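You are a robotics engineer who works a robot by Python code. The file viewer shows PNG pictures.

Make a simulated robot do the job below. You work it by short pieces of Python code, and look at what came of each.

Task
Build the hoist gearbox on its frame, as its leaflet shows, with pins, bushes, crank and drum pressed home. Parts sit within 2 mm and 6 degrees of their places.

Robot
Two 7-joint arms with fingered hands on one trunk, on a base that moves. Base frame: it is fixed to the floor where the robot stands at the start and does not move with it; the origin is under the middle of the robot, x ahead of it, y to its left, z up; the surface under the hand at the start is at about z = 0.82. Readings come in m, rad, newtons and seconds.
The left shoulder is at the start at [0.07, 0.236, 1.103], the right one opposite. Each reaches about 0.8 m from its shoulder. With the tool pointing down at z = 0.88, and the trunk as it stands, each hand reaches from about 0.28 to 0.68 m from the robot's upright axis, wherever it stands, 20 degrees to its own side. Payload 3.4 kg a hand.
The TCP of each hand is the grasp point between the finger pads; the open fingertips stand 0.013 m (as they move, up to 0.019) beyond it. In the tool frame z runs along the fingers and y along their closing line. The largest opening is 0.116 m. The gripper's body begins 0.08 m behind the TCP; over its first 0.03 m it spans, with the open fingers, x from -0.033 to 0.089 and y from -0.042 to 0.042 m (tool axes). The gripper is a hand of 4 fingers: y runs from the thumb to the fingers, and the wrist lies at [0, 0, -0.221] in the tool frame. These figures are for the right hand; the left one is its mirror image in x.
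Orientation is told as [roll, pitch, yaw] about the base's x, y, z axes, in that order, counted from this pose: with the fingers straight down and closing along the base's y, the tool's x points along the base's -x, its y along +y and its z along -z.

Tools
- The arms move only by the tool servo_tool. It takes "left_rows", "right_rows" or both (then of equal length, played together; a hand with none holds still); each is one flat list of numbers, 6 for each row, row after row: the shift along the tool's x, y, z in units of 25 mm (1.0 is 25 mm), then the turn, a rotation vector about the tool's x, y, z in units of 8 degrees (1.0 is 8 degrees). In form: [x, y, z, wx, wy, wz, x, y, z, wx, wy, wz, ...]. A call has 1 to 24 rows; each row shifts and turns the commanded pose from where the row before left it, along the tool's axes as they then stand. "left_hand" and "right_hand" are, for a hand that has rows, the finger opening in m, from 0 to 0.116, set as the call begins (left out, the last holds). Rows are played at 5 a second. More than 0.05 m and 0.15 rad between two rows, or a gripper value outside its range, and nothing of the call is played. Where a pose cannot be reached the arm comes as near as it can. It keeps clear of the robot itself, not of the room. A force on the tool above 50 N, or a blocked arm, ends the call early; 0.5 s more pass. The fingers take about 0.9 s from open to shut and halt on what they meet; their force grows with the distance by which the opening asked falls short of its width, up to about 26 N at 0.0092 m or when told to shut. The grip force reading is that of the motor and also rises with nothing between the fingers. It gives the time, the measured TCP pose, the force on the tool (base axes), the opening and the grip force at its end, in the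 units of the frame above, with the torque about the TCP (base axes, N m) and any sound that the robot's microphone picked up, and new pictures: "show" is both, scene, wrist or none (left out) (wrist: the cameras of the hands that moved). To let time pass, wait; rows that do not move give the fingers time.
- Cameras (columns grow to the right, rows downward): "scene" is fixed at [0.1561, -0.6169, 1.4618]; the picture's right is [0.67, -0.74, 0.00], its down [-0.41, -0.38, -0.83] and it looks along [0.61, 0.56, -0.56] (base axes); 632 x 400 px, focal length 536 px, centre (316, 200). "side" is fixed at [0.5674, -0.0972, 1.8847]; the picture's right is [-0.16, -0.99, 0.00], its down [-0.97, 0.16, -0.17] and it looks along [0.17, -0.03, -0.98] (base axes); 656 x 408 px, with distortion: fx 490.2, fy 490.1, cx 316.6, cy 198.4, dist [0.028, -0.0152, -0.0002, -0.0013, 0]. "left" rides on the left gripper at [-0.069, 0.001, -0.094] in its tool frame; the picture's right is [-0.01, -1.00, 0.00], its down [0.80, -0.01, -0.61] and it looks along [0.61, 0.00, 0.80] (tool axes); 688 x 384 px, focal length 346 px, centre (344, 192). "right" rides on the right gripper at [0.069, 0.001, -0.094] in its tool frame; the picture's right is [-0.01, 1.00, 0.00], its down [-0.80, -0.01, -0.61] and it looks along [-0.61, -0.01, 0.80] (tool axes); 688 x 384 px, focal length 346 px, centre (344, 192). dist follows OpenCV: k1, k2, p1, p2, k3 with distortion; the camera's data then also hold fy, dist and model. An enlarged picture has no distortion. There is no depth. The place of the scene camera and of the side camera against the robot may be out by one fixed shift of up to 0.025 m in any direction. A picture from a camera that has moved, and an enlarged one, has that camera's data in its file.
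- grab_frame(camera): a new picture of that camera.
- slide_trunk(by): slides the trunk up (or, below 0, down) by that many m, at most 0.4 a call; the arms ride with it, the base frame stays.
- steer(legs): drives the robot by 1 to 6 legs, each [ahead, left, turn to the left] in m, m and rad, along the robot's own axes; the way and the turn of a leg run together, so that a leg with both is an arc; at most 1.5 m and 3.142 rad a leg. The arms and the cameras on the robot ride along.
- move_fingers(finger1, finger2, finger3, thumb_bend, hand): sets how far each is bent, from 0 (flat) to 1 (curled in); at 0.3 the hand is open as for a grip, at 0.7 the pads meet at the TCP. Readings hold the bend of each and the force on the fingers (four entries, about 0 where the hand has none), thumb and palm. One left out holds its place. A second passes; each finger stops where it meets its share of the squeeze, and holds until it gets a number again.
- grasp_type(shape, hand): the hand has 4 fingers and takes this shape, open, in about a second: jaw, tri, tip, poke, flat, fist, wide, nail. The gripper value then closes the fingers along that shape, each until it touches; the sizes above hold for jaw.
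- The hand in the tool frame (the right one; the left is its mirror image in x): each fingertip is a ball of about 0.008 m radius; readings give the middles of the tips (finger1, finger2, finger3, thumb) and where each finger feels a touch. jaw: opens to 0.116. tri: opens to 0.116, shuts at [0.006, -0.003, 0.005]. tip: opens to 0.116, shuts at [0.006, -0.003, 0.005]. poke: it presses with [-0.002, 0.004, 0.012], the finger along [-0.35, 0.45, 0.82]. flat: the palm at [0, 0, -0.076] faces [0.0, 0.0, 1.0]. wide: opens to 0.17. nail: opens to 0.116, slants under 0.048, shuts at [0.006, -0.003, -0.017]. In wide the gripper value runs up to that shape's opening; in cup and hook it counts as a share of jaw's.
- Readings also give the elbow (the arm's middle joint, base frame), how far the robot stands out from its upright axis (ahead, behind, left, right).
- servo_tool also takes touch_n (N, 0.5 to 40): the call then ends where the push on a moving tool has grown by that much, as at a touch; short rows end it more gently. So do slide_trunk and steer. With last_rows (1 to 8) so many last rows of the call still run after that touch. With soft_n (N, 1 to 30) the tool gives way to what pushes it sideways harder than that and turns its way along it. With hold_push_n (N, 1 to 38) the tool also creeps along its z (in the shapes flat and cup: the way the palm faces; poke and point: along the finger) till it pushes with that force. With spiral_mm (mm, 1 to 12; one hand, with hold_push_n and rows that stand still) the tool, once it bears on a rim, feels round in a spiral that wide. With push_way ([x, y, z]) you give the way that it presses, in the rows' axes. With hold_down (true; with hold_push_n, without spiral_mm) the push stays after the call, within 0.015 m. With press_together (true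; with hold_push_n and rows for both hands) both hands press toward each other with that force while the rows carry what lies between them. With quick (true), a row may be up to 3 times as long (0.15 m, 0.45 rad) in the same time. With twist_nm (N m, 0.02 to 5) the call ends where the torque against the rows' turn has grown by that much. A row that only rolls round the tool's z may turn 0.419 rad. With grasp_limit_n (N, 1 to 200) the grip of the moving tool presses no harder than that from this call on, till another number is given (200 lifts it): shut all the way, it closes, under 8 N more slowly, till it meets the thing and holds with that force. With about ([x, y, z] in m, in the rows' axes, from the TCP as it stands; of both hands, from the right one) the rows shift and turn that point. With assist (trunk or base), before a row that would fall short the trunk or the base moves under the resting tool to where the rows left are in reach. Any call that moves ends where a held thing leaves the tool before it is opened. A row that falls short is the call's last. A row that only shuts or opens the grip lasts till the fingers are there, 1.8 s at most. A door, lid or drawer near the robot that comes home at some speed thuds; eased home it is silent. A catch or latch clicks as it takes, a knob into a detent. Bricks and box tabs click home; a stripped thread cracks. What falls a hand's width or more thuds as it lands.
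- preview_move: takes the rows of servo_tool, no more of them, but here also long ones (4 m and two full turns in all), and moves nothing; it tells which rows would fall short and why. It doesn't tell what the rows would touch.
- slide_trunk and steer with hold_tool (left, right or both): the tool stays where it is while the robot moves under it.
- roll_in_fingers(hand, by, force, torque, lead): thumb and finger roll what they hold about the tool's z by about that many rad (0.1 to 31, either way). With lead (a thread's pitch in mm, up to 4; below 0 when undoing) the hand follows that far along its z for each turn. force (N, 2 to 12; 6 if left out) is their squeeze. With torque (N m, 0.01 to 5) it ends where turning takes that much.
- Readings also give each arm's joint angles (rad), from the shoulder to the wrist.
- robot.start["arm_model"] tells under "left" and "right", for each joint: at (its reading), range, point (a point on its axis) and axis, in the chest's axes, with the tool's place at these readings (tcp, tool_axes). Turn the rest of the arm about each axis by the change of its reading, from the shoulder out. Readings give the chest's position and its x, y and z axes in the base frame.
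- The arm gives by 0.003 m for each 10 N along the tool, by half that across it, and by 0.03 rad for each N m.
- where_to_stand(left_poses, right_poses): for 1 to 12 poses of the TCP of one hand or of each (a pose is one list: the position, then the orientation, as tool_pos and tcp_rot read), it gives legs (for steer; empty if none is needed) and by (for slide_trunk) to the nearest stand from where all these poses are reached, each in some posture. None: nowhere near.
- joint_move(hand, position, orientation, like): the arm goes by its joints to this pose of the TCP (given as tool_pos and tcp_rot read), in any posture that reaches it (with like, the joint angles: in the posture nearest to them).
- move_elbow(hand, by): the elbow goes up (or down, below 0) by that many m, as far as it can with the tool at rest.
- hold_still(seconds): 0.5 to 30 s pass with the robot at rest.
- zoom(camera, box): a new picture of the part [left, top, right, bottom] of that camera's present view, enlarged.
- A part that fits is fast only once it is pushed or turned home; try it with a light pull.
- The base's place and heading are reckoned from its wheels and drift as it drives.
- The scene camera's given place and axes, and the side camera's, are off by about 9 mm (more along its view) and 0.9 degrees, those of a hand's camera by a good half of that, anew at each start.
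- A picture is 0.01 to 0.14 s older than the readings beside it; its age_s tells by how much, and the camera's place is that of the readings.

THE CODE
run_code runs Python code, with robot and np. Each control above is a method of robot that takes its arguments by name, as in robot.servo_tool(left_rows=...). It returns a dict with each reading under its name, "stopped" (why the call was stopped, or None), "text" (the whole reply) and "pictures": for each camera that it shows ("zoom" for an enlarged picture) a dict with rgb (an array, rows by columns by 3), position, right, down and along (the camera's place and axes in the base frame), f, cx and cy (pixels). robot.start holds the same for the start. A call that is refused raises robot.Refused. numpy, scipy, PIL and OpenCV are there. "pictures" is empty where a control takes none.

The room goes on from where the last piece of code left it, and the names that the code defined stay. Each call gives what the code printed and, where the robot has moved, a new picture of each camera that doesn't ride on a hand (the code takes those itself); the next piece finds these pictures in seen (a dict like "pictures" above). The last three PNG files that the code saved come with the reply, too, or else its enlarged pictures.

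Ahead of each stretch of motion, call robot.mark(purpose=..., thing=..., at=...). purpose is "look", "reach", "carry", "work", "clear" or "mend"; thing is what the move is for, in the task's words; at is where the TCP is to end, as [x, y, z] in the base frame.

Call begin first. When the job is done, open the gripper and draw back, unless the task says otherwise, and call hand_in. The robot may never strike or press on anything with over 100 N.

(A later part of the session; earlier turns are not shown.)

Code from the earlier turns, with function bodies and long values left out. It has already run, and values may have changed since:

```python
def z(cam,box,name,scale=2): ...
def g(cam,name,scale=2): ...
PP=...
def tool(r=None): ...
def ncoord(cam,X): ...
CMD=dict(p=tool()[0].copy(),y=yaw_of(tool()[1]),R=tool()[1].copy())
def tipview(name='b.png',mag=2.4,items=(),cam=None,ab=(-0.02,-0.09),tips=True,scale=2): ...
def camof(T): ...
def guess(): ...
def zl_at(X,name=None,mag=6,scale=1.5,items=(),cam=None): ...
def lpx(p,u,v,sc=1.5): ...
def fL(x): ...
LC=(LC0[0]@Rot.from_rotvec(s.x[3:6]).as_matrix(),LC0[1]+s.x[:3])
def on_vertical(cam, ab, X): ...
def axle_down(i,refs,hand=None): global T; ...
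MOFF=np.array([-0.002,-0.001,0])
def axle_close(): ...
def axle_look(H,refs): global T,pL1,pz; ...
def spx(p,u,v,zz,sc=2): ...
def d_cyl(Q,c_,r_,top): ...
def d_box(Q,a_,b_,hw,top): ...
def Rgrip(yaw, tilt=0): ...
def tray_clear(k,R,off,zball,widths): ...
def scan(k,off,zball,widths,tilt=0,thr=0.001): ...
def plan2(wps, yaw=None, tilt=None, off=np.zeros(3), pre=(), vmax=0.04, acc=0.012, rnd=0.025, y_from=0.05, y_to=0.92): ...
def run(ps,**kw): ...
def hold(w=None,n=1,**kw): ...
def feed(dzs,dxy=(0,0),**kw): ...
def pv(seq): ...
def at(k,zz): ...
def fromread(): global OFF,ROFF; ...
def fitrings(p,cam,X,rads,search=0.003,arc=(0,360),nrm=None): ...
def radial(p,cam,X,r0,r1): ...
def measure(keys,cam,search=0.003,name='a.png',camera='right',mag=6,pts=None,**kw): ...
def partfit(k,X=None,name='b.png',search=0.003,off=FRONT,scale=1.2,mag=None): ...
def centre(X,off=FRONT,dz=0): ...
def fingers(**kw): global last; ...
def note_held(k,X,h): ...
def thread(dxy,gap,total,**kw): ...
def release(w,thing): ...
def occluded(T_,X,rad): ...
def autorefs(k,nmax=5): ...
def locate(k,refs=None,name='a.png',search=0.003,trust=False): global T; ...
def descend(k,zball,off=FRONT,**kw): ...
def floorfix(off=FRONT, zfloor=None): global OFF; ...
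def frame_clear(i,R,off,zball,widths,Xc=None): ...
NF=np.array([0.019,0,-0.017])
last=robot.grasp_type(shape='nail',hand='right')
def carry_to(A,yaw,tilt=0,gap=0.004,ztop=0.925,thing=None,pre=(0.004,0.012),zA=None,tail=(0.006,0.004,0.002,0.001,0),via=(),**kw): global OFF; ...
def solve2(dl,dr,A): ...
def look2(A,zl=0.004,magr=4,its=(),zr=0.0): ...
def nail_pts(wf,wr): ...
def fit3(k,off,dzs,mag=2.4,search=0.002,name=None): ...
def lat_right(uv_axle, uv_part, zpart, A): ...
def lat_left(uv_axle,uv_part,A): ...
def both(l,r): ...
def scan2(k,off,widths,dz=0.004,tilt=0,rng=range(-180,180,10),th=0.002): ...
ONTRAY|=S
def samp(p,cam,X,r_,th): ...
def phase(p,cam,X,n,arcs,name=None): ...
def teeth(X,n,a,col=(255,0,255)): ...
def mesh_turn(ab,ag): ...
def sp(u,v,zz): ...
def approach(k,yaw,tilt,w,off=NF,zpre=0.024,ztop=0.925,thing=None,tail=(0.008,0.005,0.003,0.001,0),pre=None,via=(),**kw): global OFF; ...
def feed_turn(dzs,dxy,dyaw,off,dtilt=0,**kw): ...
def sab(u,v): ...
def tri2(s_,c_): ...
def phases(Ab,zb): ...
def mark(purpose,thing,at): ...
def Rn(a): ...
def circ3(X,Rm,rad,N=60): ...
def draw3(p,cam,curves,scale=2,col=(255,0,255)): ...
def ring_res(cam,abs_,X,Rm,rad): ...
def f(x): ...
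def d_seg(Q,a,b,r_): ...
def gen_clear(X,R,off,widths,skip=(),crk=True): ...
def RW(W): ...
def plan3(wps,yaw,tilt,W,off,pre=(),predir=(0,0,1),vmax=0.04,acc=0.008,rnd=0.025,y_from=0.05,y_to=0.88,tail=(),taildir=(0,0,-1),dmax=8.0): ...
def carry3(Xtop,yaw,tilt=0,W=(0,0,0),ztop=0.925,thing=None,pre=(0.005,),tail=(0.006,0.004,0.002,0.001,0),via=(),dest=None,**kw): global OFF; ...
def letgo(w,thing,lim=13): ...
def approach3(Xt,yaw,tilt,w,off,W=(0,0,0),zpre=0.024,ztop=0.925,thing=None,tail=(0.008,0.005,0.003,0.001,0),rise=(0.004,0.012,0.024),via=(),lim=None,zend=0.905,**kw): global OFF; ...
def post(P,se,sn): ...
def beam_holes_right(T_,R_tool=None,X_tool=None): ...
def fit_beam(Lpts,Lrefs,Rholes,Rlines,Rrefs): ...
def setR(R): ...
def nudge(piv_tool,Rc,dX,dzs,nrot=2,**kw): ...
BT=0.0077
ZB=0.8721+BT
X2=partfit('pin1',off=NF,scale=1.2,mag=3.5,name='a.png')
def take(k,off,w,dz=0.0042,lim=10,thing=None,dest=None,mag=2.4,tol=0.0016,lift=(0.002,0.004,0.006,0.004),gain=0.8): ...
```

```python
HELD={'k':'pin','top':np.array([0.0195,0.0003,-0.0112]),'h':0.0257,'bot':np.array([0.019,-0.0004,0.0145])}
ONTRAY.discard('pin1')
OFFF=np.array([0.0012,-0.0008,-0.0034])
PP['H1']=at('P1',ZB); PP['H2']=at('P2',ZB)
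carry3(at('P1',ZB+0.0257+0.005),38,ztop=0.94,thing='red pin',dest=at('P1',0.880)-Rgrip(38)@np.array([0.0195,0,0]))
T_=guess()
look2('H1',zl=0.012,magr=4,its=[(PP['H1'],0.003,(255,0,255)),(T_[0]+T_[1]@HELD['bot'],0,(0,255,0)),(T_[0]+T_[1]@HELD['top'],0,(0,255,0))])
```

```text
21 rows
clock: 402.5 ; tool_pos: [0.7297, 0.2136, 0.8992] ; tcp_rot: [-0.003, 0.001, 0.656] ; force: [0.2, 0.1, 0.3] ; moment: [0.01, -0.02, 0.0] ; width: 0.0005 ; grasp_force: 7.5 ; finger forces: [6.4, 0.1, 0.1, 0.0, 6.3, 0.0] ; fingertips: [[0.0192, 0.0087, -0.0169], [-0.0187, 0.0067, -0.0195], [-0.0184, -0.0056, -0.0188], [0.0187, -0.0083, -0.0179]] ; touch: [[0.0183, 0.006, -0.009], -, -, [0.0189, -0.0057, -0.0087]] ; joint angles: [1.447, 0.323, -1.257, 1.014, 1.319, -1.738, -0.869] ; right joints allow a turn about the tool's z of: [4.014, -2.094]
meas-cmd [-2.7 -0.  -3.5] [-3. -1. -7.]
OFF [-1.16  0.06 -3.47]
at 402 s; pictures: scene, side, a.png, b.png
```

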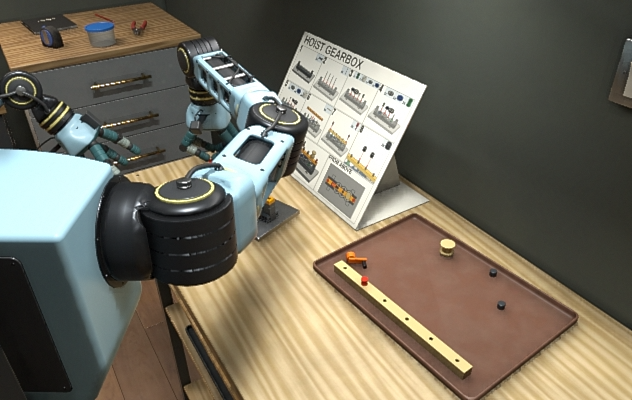

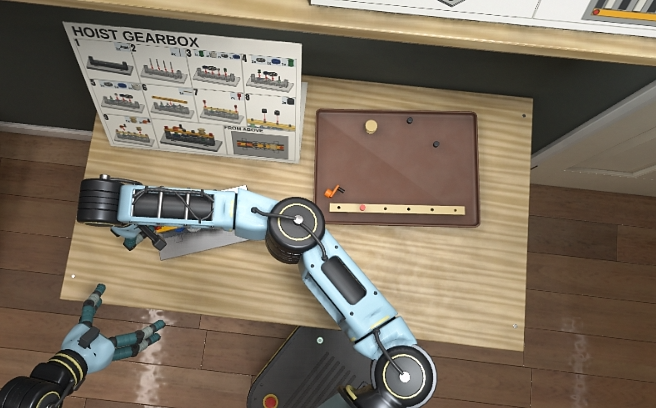

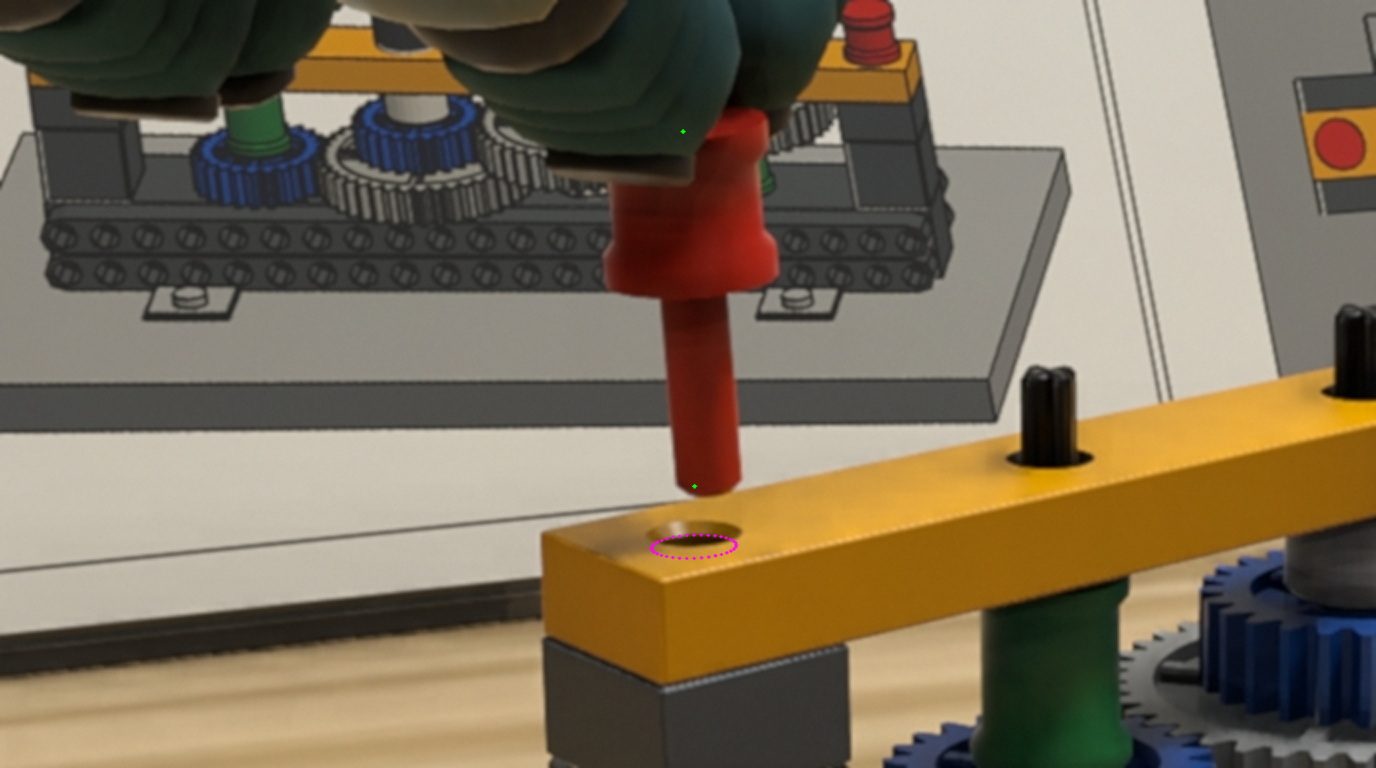

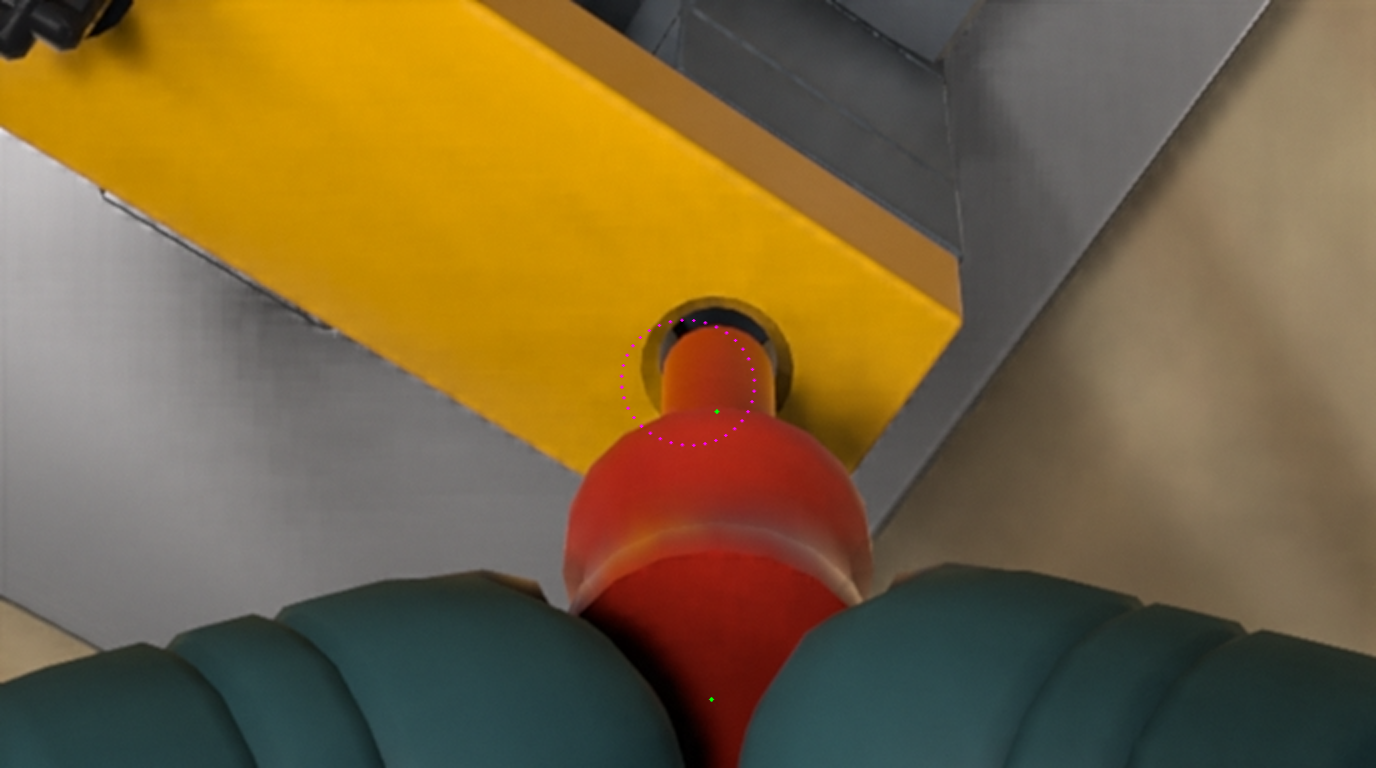

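```python
l=lat_left((694,533),(708,484),'H1'); r_=lat_right((717,370),(719,385),ZB+0.0035,'H1'); d=both(l,r_)
print(on_vertical(LC,lpx(look2.l,692,272,2),PP['H1']),on_vertical(LC,lpx(look2.l,697,300,2),PP['H1']),on_vertical(LC,lpx(look2.l,708,484,2),PP['H1']),on_vertical(LC,lpx(look2.l,690,125,2),PP['H1']))
z('scene',[325,235,395,285],'c.png',2)
```

```text
left: axle z 0.8808 side 0.07 ; part z 0.8844 side 1.18 ; gap 3.60
want left -1.12 right -0.15
dxy [1.26 0.57]
(np.float64(0.8998890084435766), np.float64(0.0006163170323255203)) (np.float64(0.8978579144778516), np.float64(0.0008917319316232718)) (np.float64(0.8843721936237909), np.float64(0.001184631638570133)) (np.float64(0.9103830527509098), np.float64(0.0008582404582217036))
at 402 s; pictures: c.png
```

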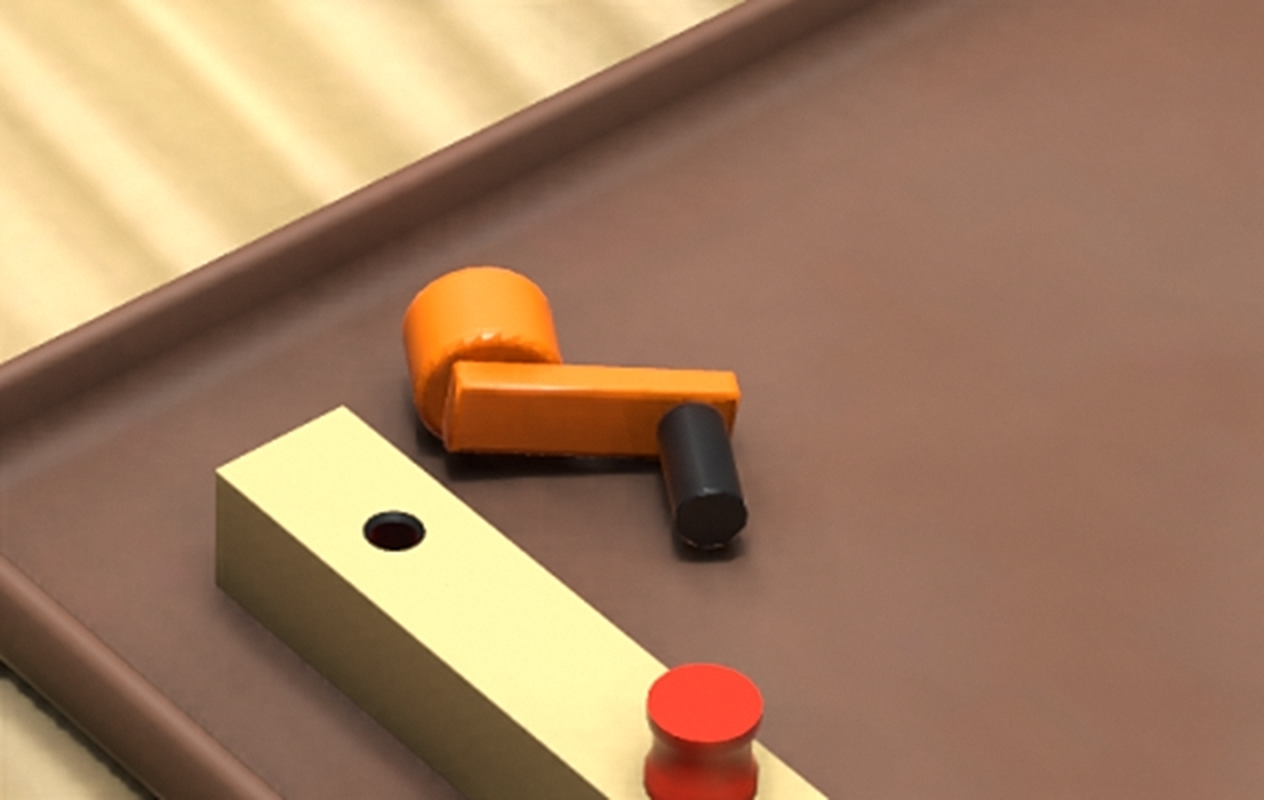

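```python
mark('work','red pin',at('P1',0.880)-Rgrip(38)@np.array([0.0195,0,0]))
feed([0.0005,0.0008,0.0008,0.0004],dxy=d,touch_n=3)
look2('H1',zl=0.012,magr=4)
```

```text
clock: 403.7 ; tool_pos: [0.7316, 0.2129, 0.8971] ; tcp_rot: [-0.003, 0.001, 0.656] ; force: [0.0, -0.2, -0.4] ; moment: [0.0, 0.0, 0.0] ; width: 0.0005 ; grasp_force: 8.4 ; finger forces: [6.4, 0.0, 0.0, 0.0, 6.3, 0.0] ; fingertips: [[0.0192, 0.0087, -0.0169], [-0.0187, 0.0067, -0.0195], [-0.0184, -0.0056, -0.0188], [0.0187, -0.0083, -0.0179]] ; touch: [[0.0193, 0.0057, -0.0086], -, -, [0.0187, -0.0046, -0.0089]] ; joint angles: [1.443, 0.321, -1.257, 1.005, 1.316, -1.731, -0.876] ; right joints allow a turn about the tool's z of: [4.014, -2.094]
meas-cmd [-2.1 -1.3 -3.1] [-3. -1. -7.]
at 404 s; pictures: scene, side, a.png, b.png
```

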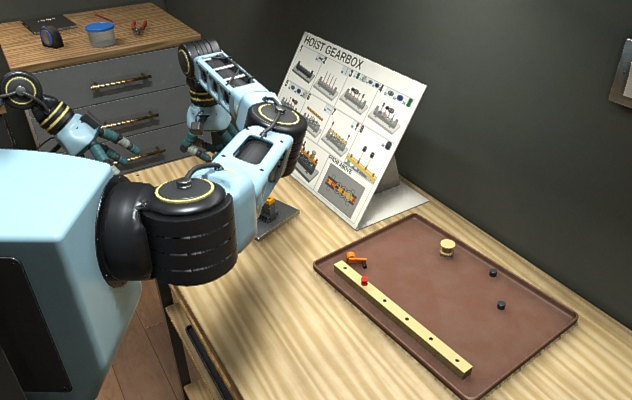

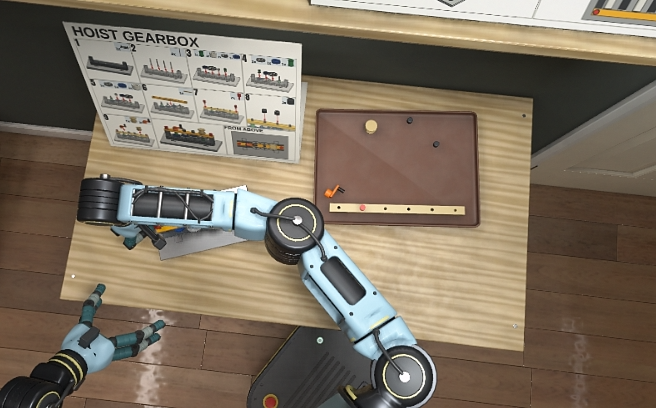

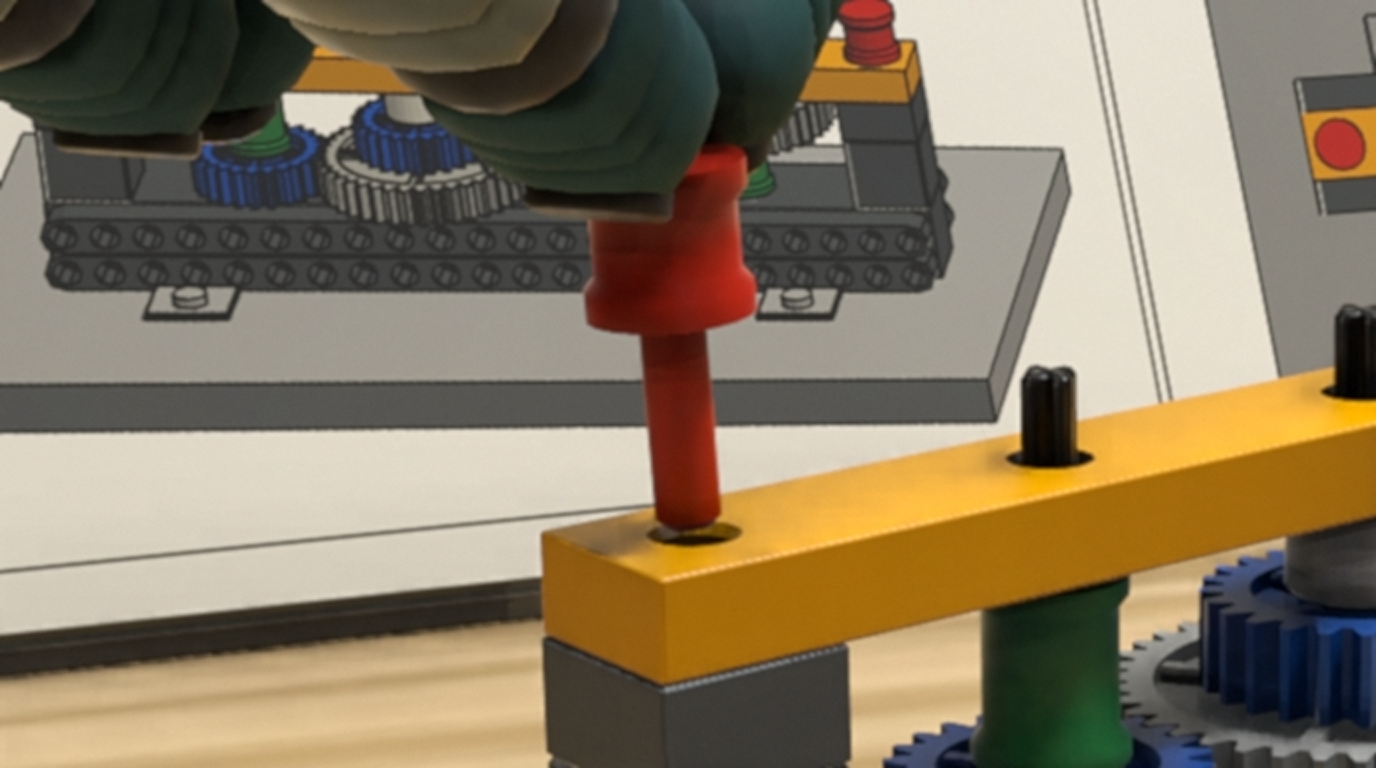

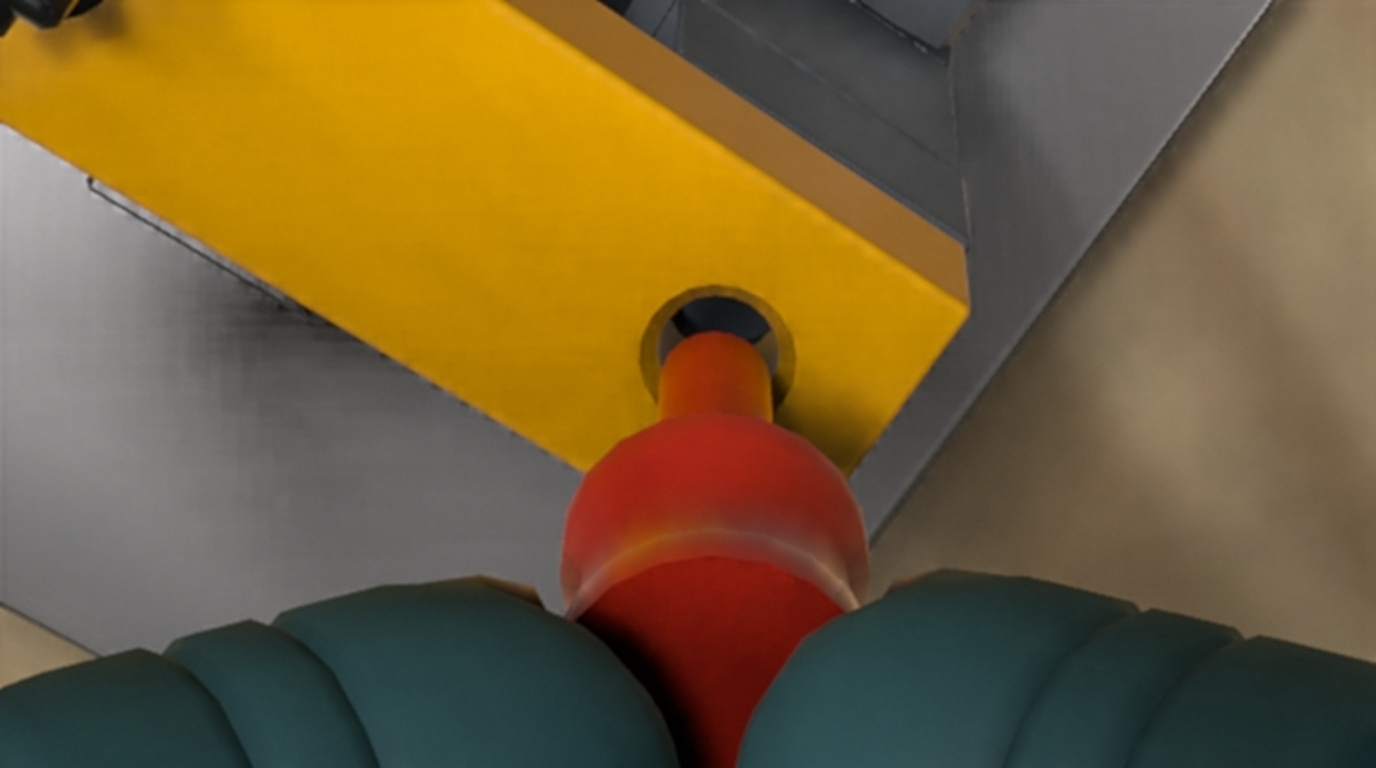

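```python
feed([0.0006,0.0008,0.0008,0.0008]+[0.001]*13,dxy=(-0.0004,-0.0003),touch_n=3)
look2('H1',zl=0.008,magr=4)
```

```text
clock: 406.1 ; tool_pos: [0.7321, 0.2136, 0.8905] ; tcp_rot: [-0.003, 0.001, 0.656] ; force: [-0.2, -0.1, -1.8] ; moment: [0.01, -0.04, 0.02] ; width: 0.0005 ; grasp_force: 7.6 ; finger forces: [6.2, 0.0, 0.0, 0.0, 6.1, 0.0] ; fingertips: [[0.0191, 0.0094, -0.0179], [-0.0187, 0.0067, -0.0195], [-0.0184, -0.0056, -0.0188], [0.0196, -0.0091, -0.0171]] ; touch: [[0.019, 0.006, -0.0098], -, -, [0.0192, -0.0067, -0.0092]] ; joint angles: [1.431, 0.321, -1.258, 1.009, 1.311, -1.723, -0.876] ; right joints allow a turn about the tool's z of: [4.014, -2.094] ; stopped in row 10 (right hand): the force on the tool changed by as much as was asked; the commanded pose now lies on the row's line, as far along as the tool got
meas-cmd [-1.2 -0.3 -0. ] [-3. -1. -7.]
at 406 s; pictures: scene, side, a.png, b.png
```

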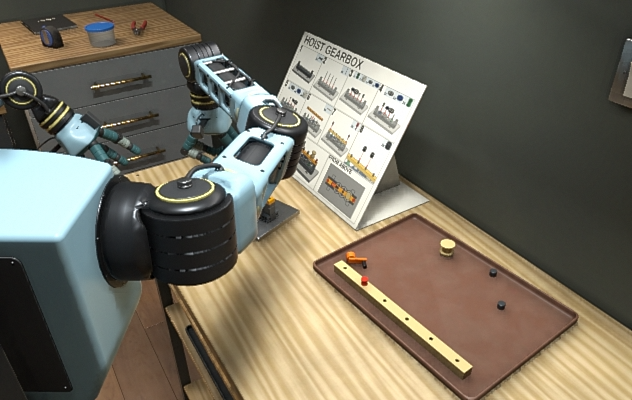

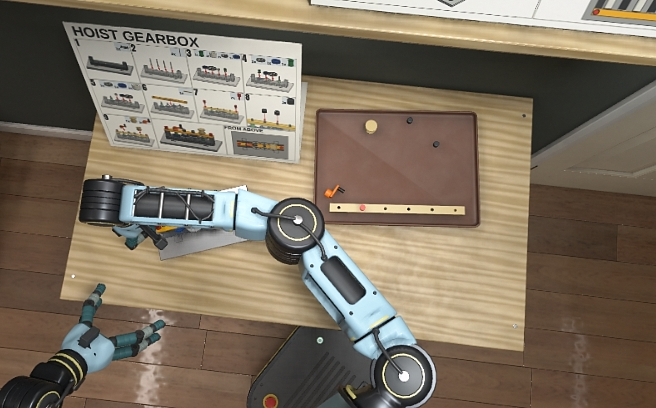

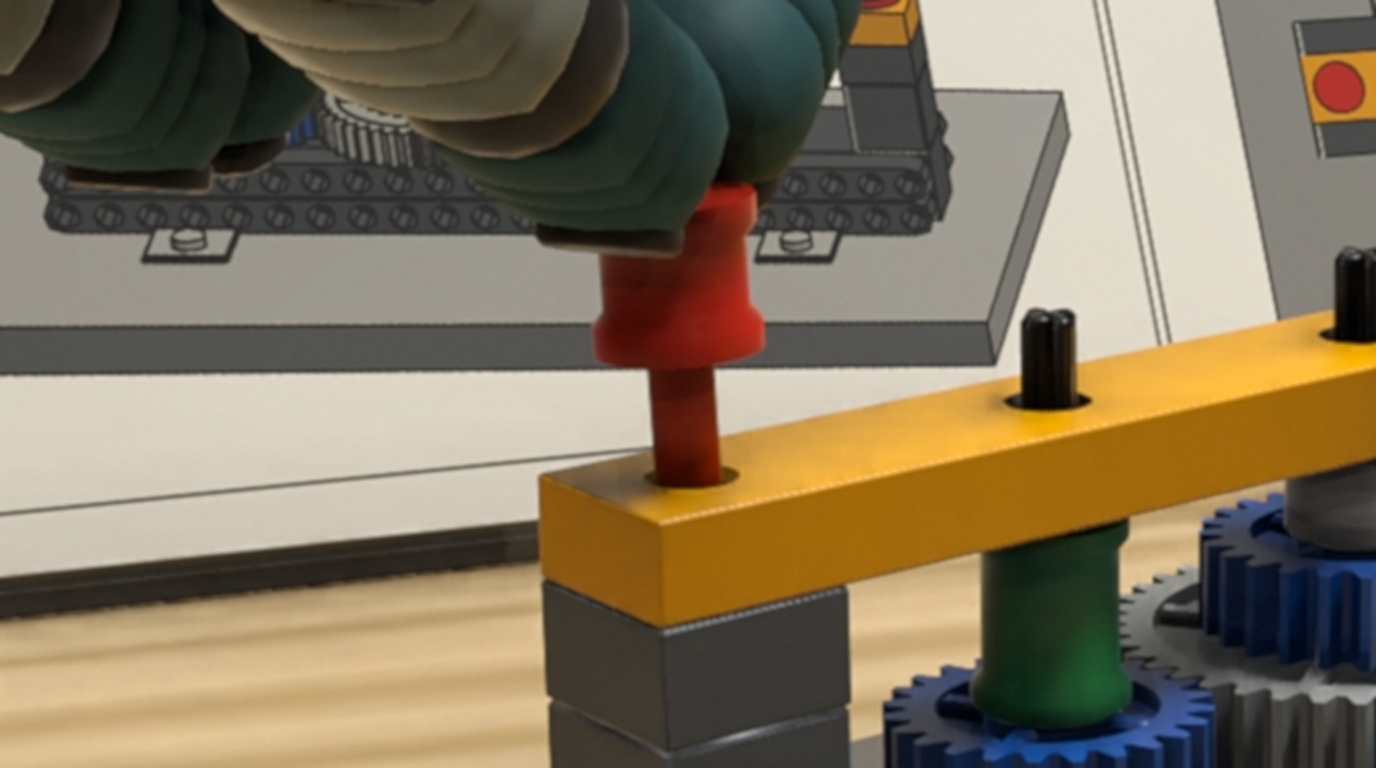

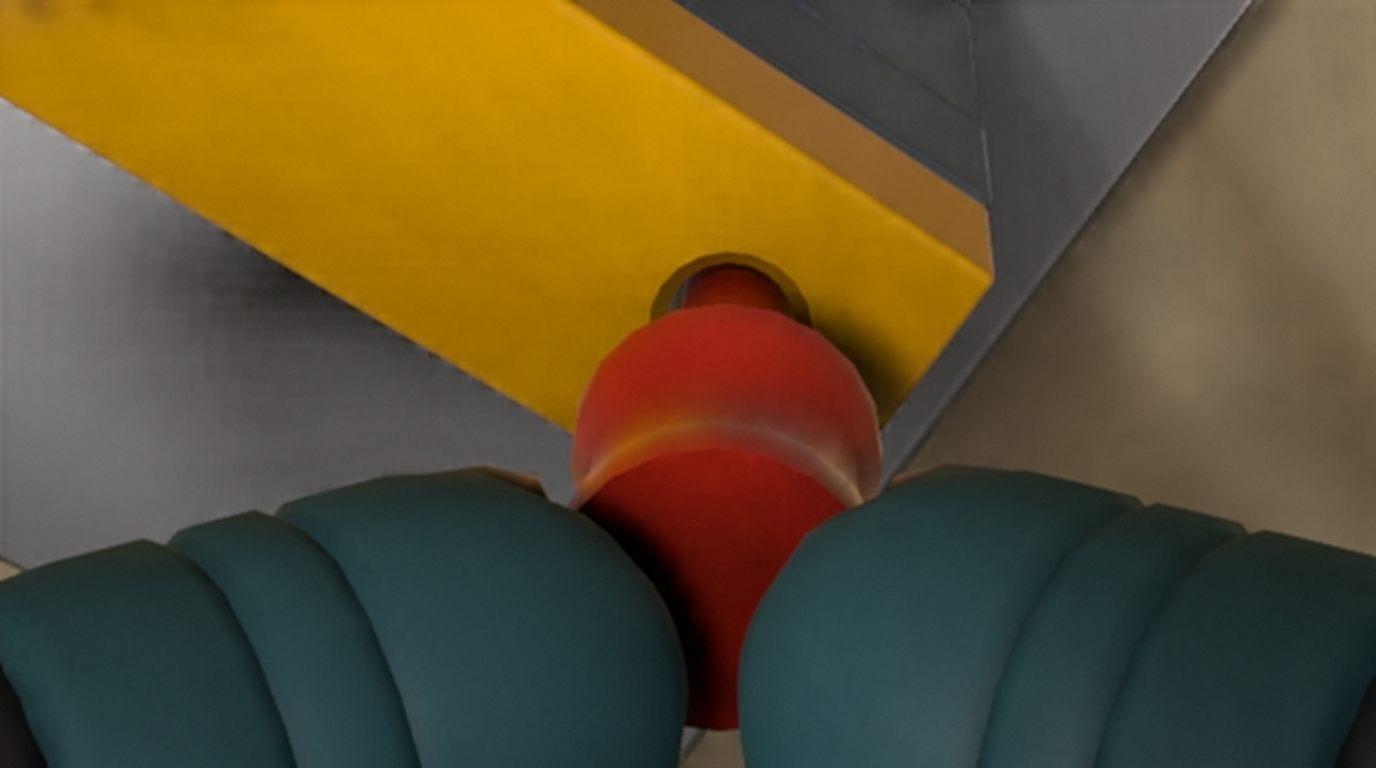

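```python
print(MOFF)
feed([0.0003,0.0007]+[0.001]*10,dxy=(-0.0002,-0.0005),touch_n=8)
look2('H1',zl=0.008,magr=4)
```

```text
[-0.002 -0.001  0.   ]
clock: 409.3 ; tool_pos: [0.7318, 0.2119, 0.8855] ; tcp_rot: [-0.003, 0.003, 0.656] ; force: [0.0, -0.6, 2.2] ; moment: [-0.02, -0.01, -0.03] ; width: 0.0014 ; grasp_force: 8.2 ; finger forces: [7.5, 0.1, 0.0, 0.0, 7.3, 0.0] ; fingertips: [[0.0191, 0.0094, -0.0179], [-0.0187, 0.0067, -0.0195], [-0.0184, -0.0056, -0.0188], [0.0191, -0.0078, -0.0176]] ; touch: [[0.0189, 0.0062, -0.0102], -, -, [0.019, -0.0066, -0.0104]] ; joint angles: [1.419, 0.323, -1.258, 1.011, 1.306, -1.716, -0.876] ; right joints allow a turn about the tool's z of: [4.014, -2.094] ; stopped in row 12 (right hand): the force on the tool changed by as much as was asked; the commanded pose now lies on the row's line, as far along as the tool got
meas-cmd [-1.3 -1.5 -0. ] [-4.  1. -7.]
at 409 s; pictures: scene, side, a.png, b.png
```

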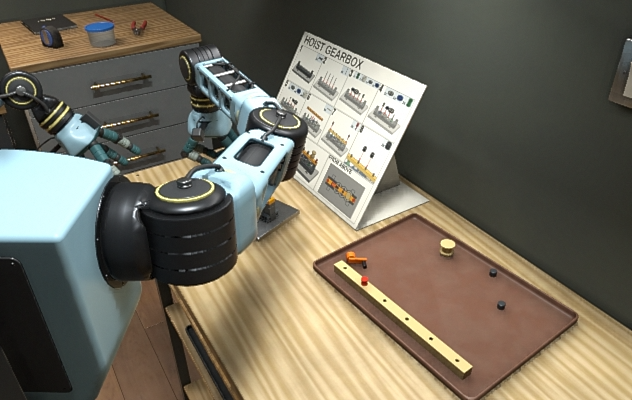

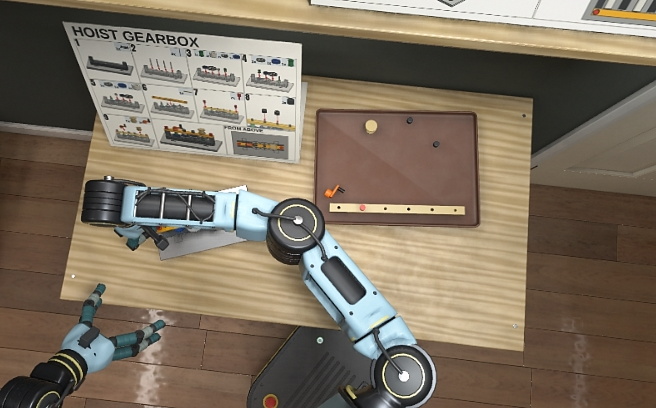

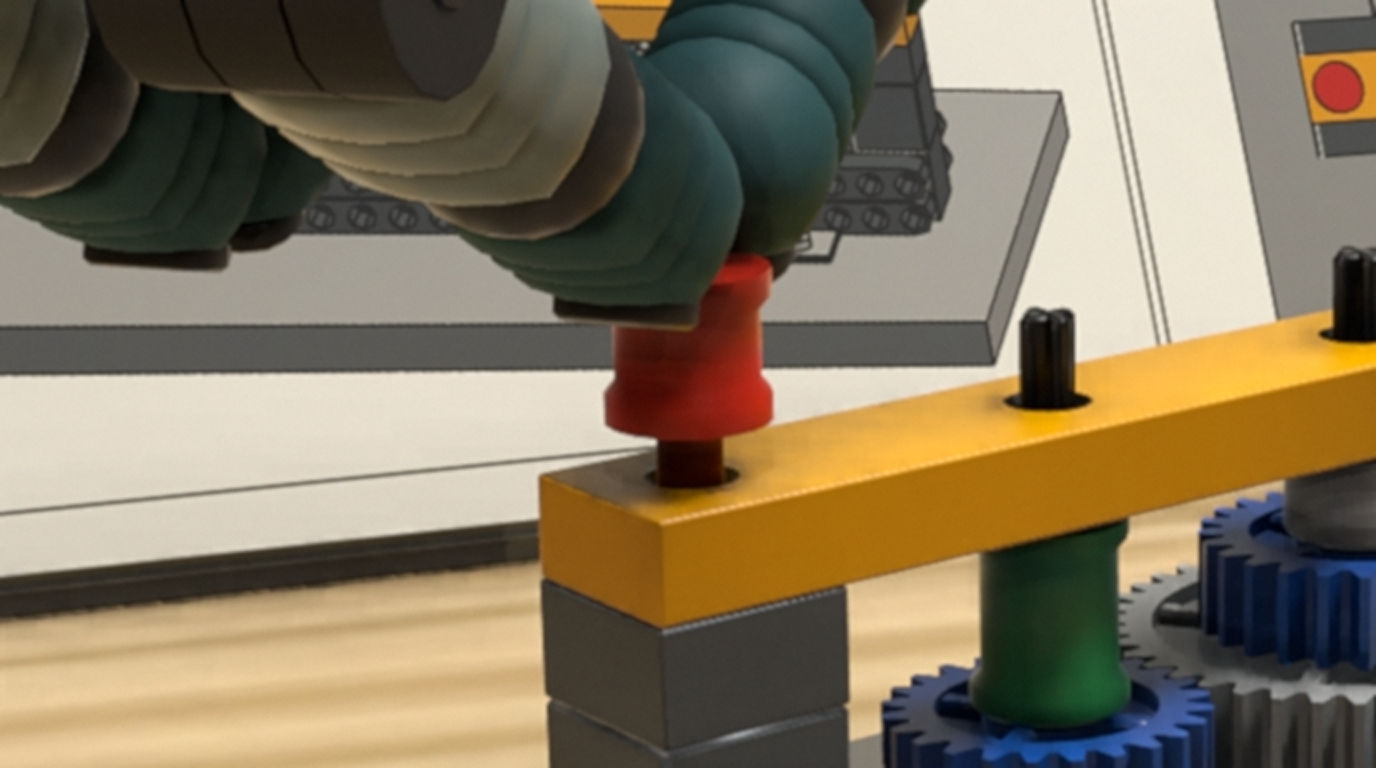

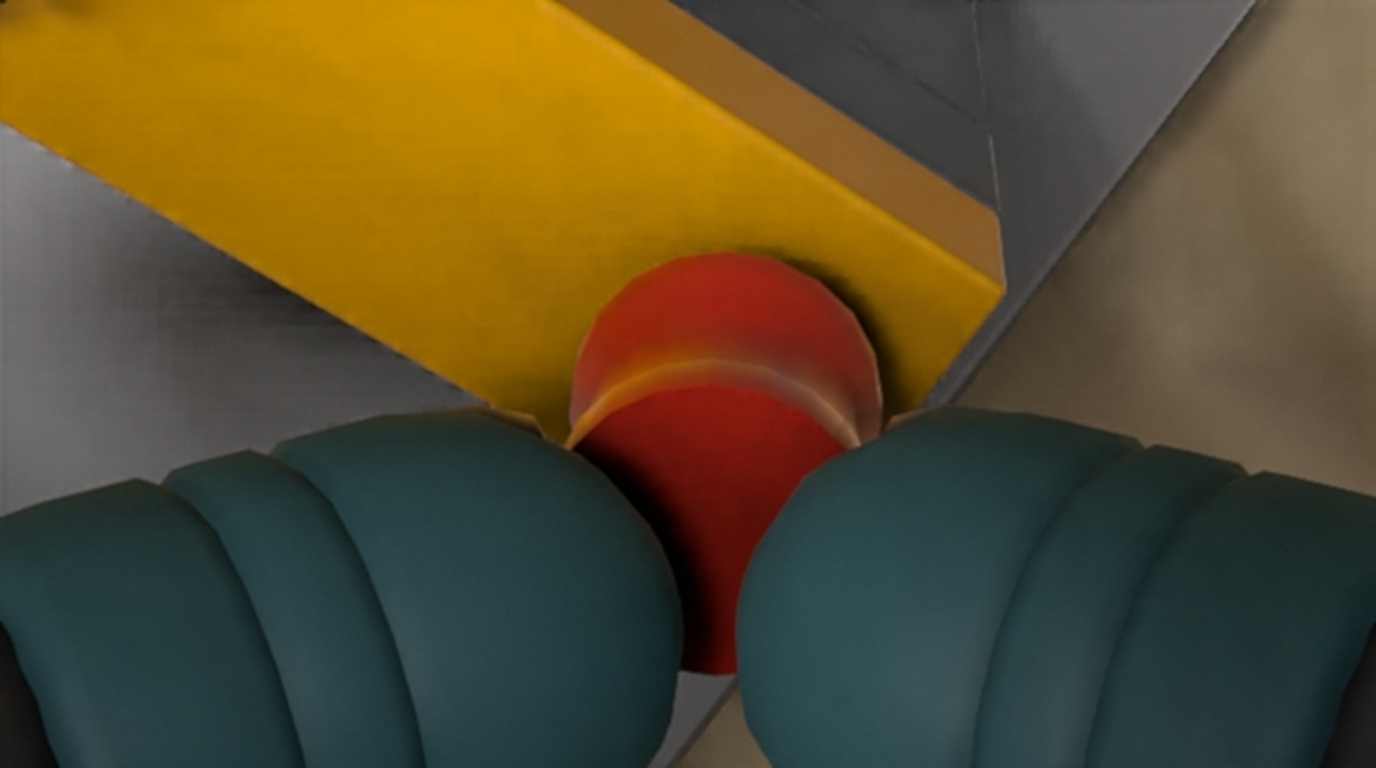

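```python
def press(N,n=6,**kw):
    z0=tool()[0][2]; d0=tool()[0]-CMD['p']; hold(n=n,hold_push_n=N,**kw); CMD['p']=CMD['p']+np.array([0,0,tool()[0][2]-z0]); print('sank %.2f'%((z0-tool()[0][2])*1e3)); print([l for l in last['text'].split('\n') if not l.startswith(('left_','right_','chest','trunk','robot','stands'))])
press(15)
look2('H1',zl=0.008,magr=4)
```

```text
clock: 410.8 ; tool_pos: [0.7315, 0.2123, 0.8808] ; tcp_rot: [-0.003, 0.004, 0.657] ; force: [0.7, 2.0, 12.5] ; mean force: [0.69, 1.41, 8.03] ; moment: [-0.14, 0.2, -0.01] ; width: 0.0016 ; grasp_force: 8.0 ; finger forces: [13.1, 0.1, 0.0, 0.1, 12.3, 0.1] ; fingertips: [[0.0192, 0.009, -0.0185], [-0.0187, 0.0067, -0.0195], [-0.0184, -0.0056, -0.0188], [0.0191, -0.0078, -0.0176]] ; touch: [[0.0193, 0.006, -0.0108], -, -, [0.0192, -0.0068, -0.009]] ; joint angles: [1.41, 0.321, -1.258, 1.002, 1.3, -1.707, -0.883] ; right joints allow a turn about the tool's z of: [4.014, -2.094] ; heard: snap
meas-cmd [-1.6 -1.1 -4.7] [-5.  1. -6.]
sank 4.70
['clock: 410.8', "right joints allow a turn about the tool's z of: [4.014, -2.094]", 'heard: snap']
at 411 s; pictures: scene, side, a.png, b.png
```

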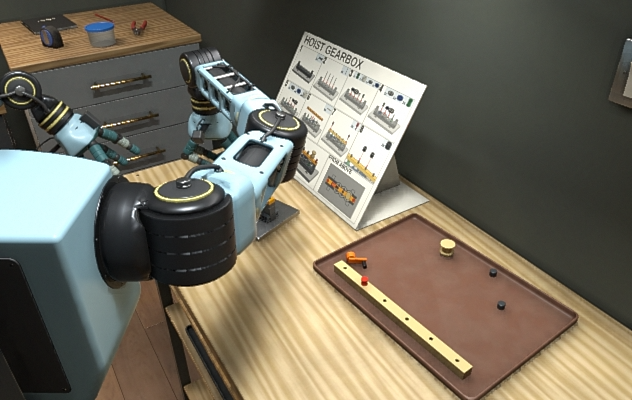

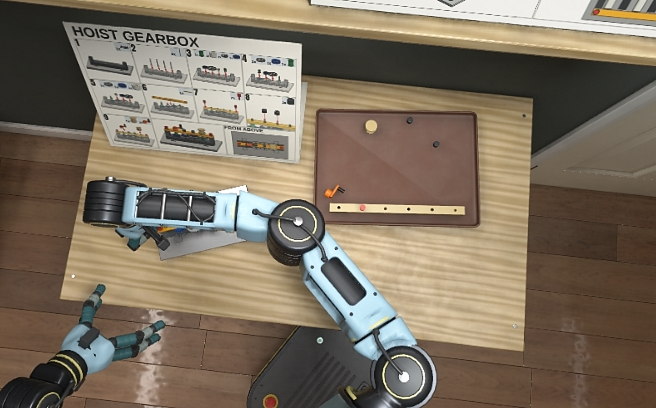

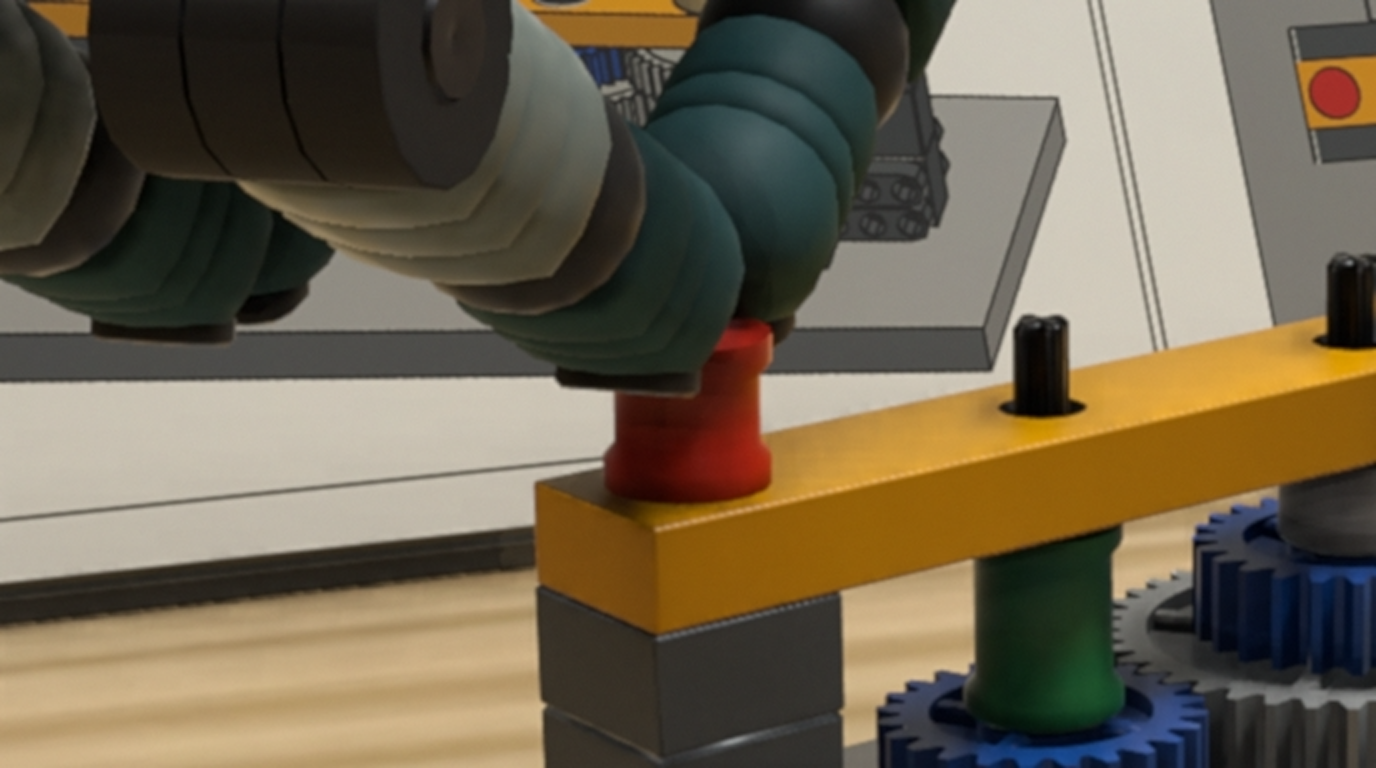

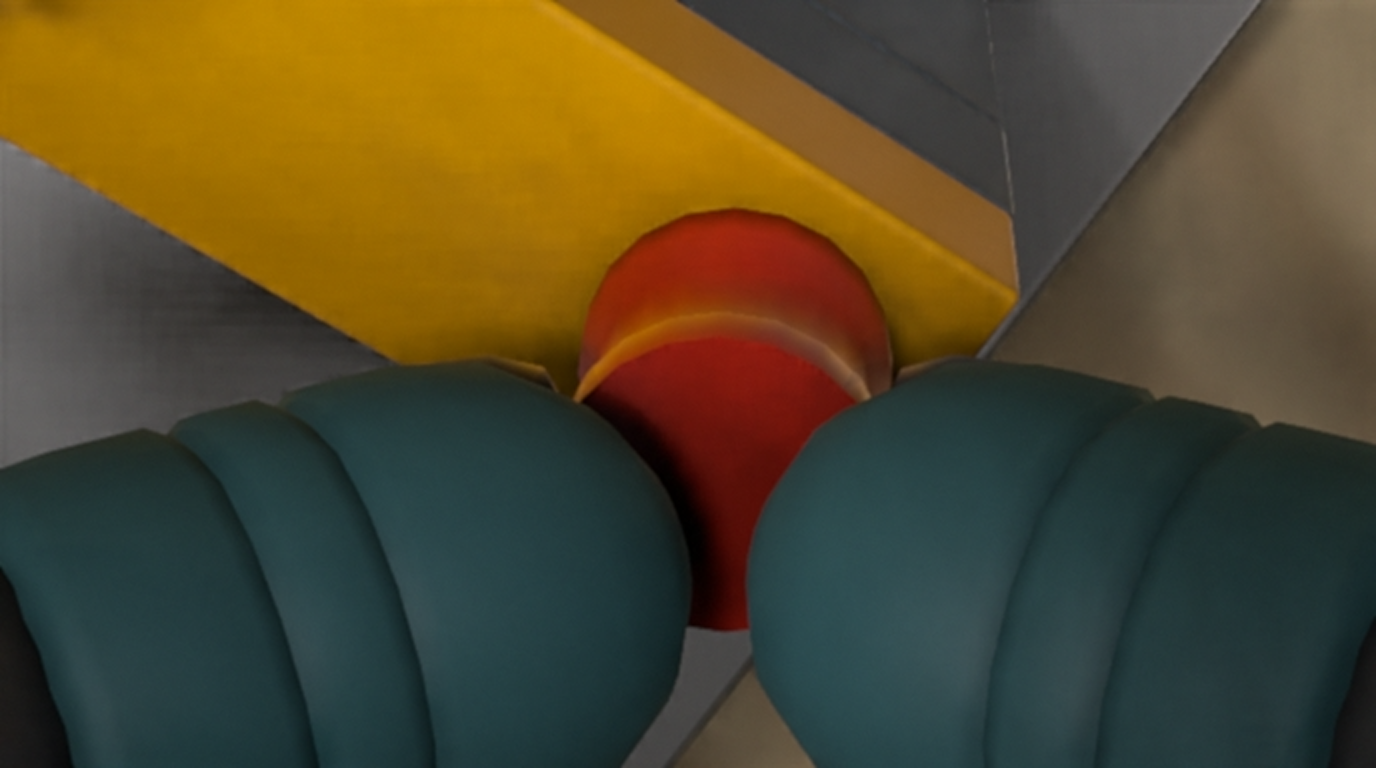

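```python
feed([-0.002,-0.002,-0.001,0,0])
look2('H1',zl=0.008,magr=4)
```

```text
clock: 412.0 ; tool_pos: [0.7317, 0.2123, 0.8813] ; tcp_rot: [-0.003, 0.002, 0.657] ; force: [-0.5, 1.5, 3.6] ; mean force: [-0.42, 1.29, 3.48] ; moment: [-0.03, -0.01, 0.0] ; width: 0.0013 ; grasp_force: 7.7 ; finger forces: [8.7, 0.1, 0.0, 0.0, 7.2, 0.1] ; fingertips: [[0.0189, 0.0089, -0.0176], [-0.0187, 0.0067, -0.0195], [-0.0184, -0.0056, -0.0188], [0.0191, -0.0078, -0.0176]] ; touch: [[0.019, 0.006, -0.0106], -, -, [0.0187, -0.0054, -0.0097]] ; joint angles: [1.41, 0.325, -1.257, 1.012, 1.299, -1.709, -0.876] ; right joints allow a turn about the tool's z of: [4.014, -2.094]
meas-cmd [-1.4 -1.1 -4.5] [-4. -0. -6.]
at 412 s; pictures: scene, side, a.png, b.png
```

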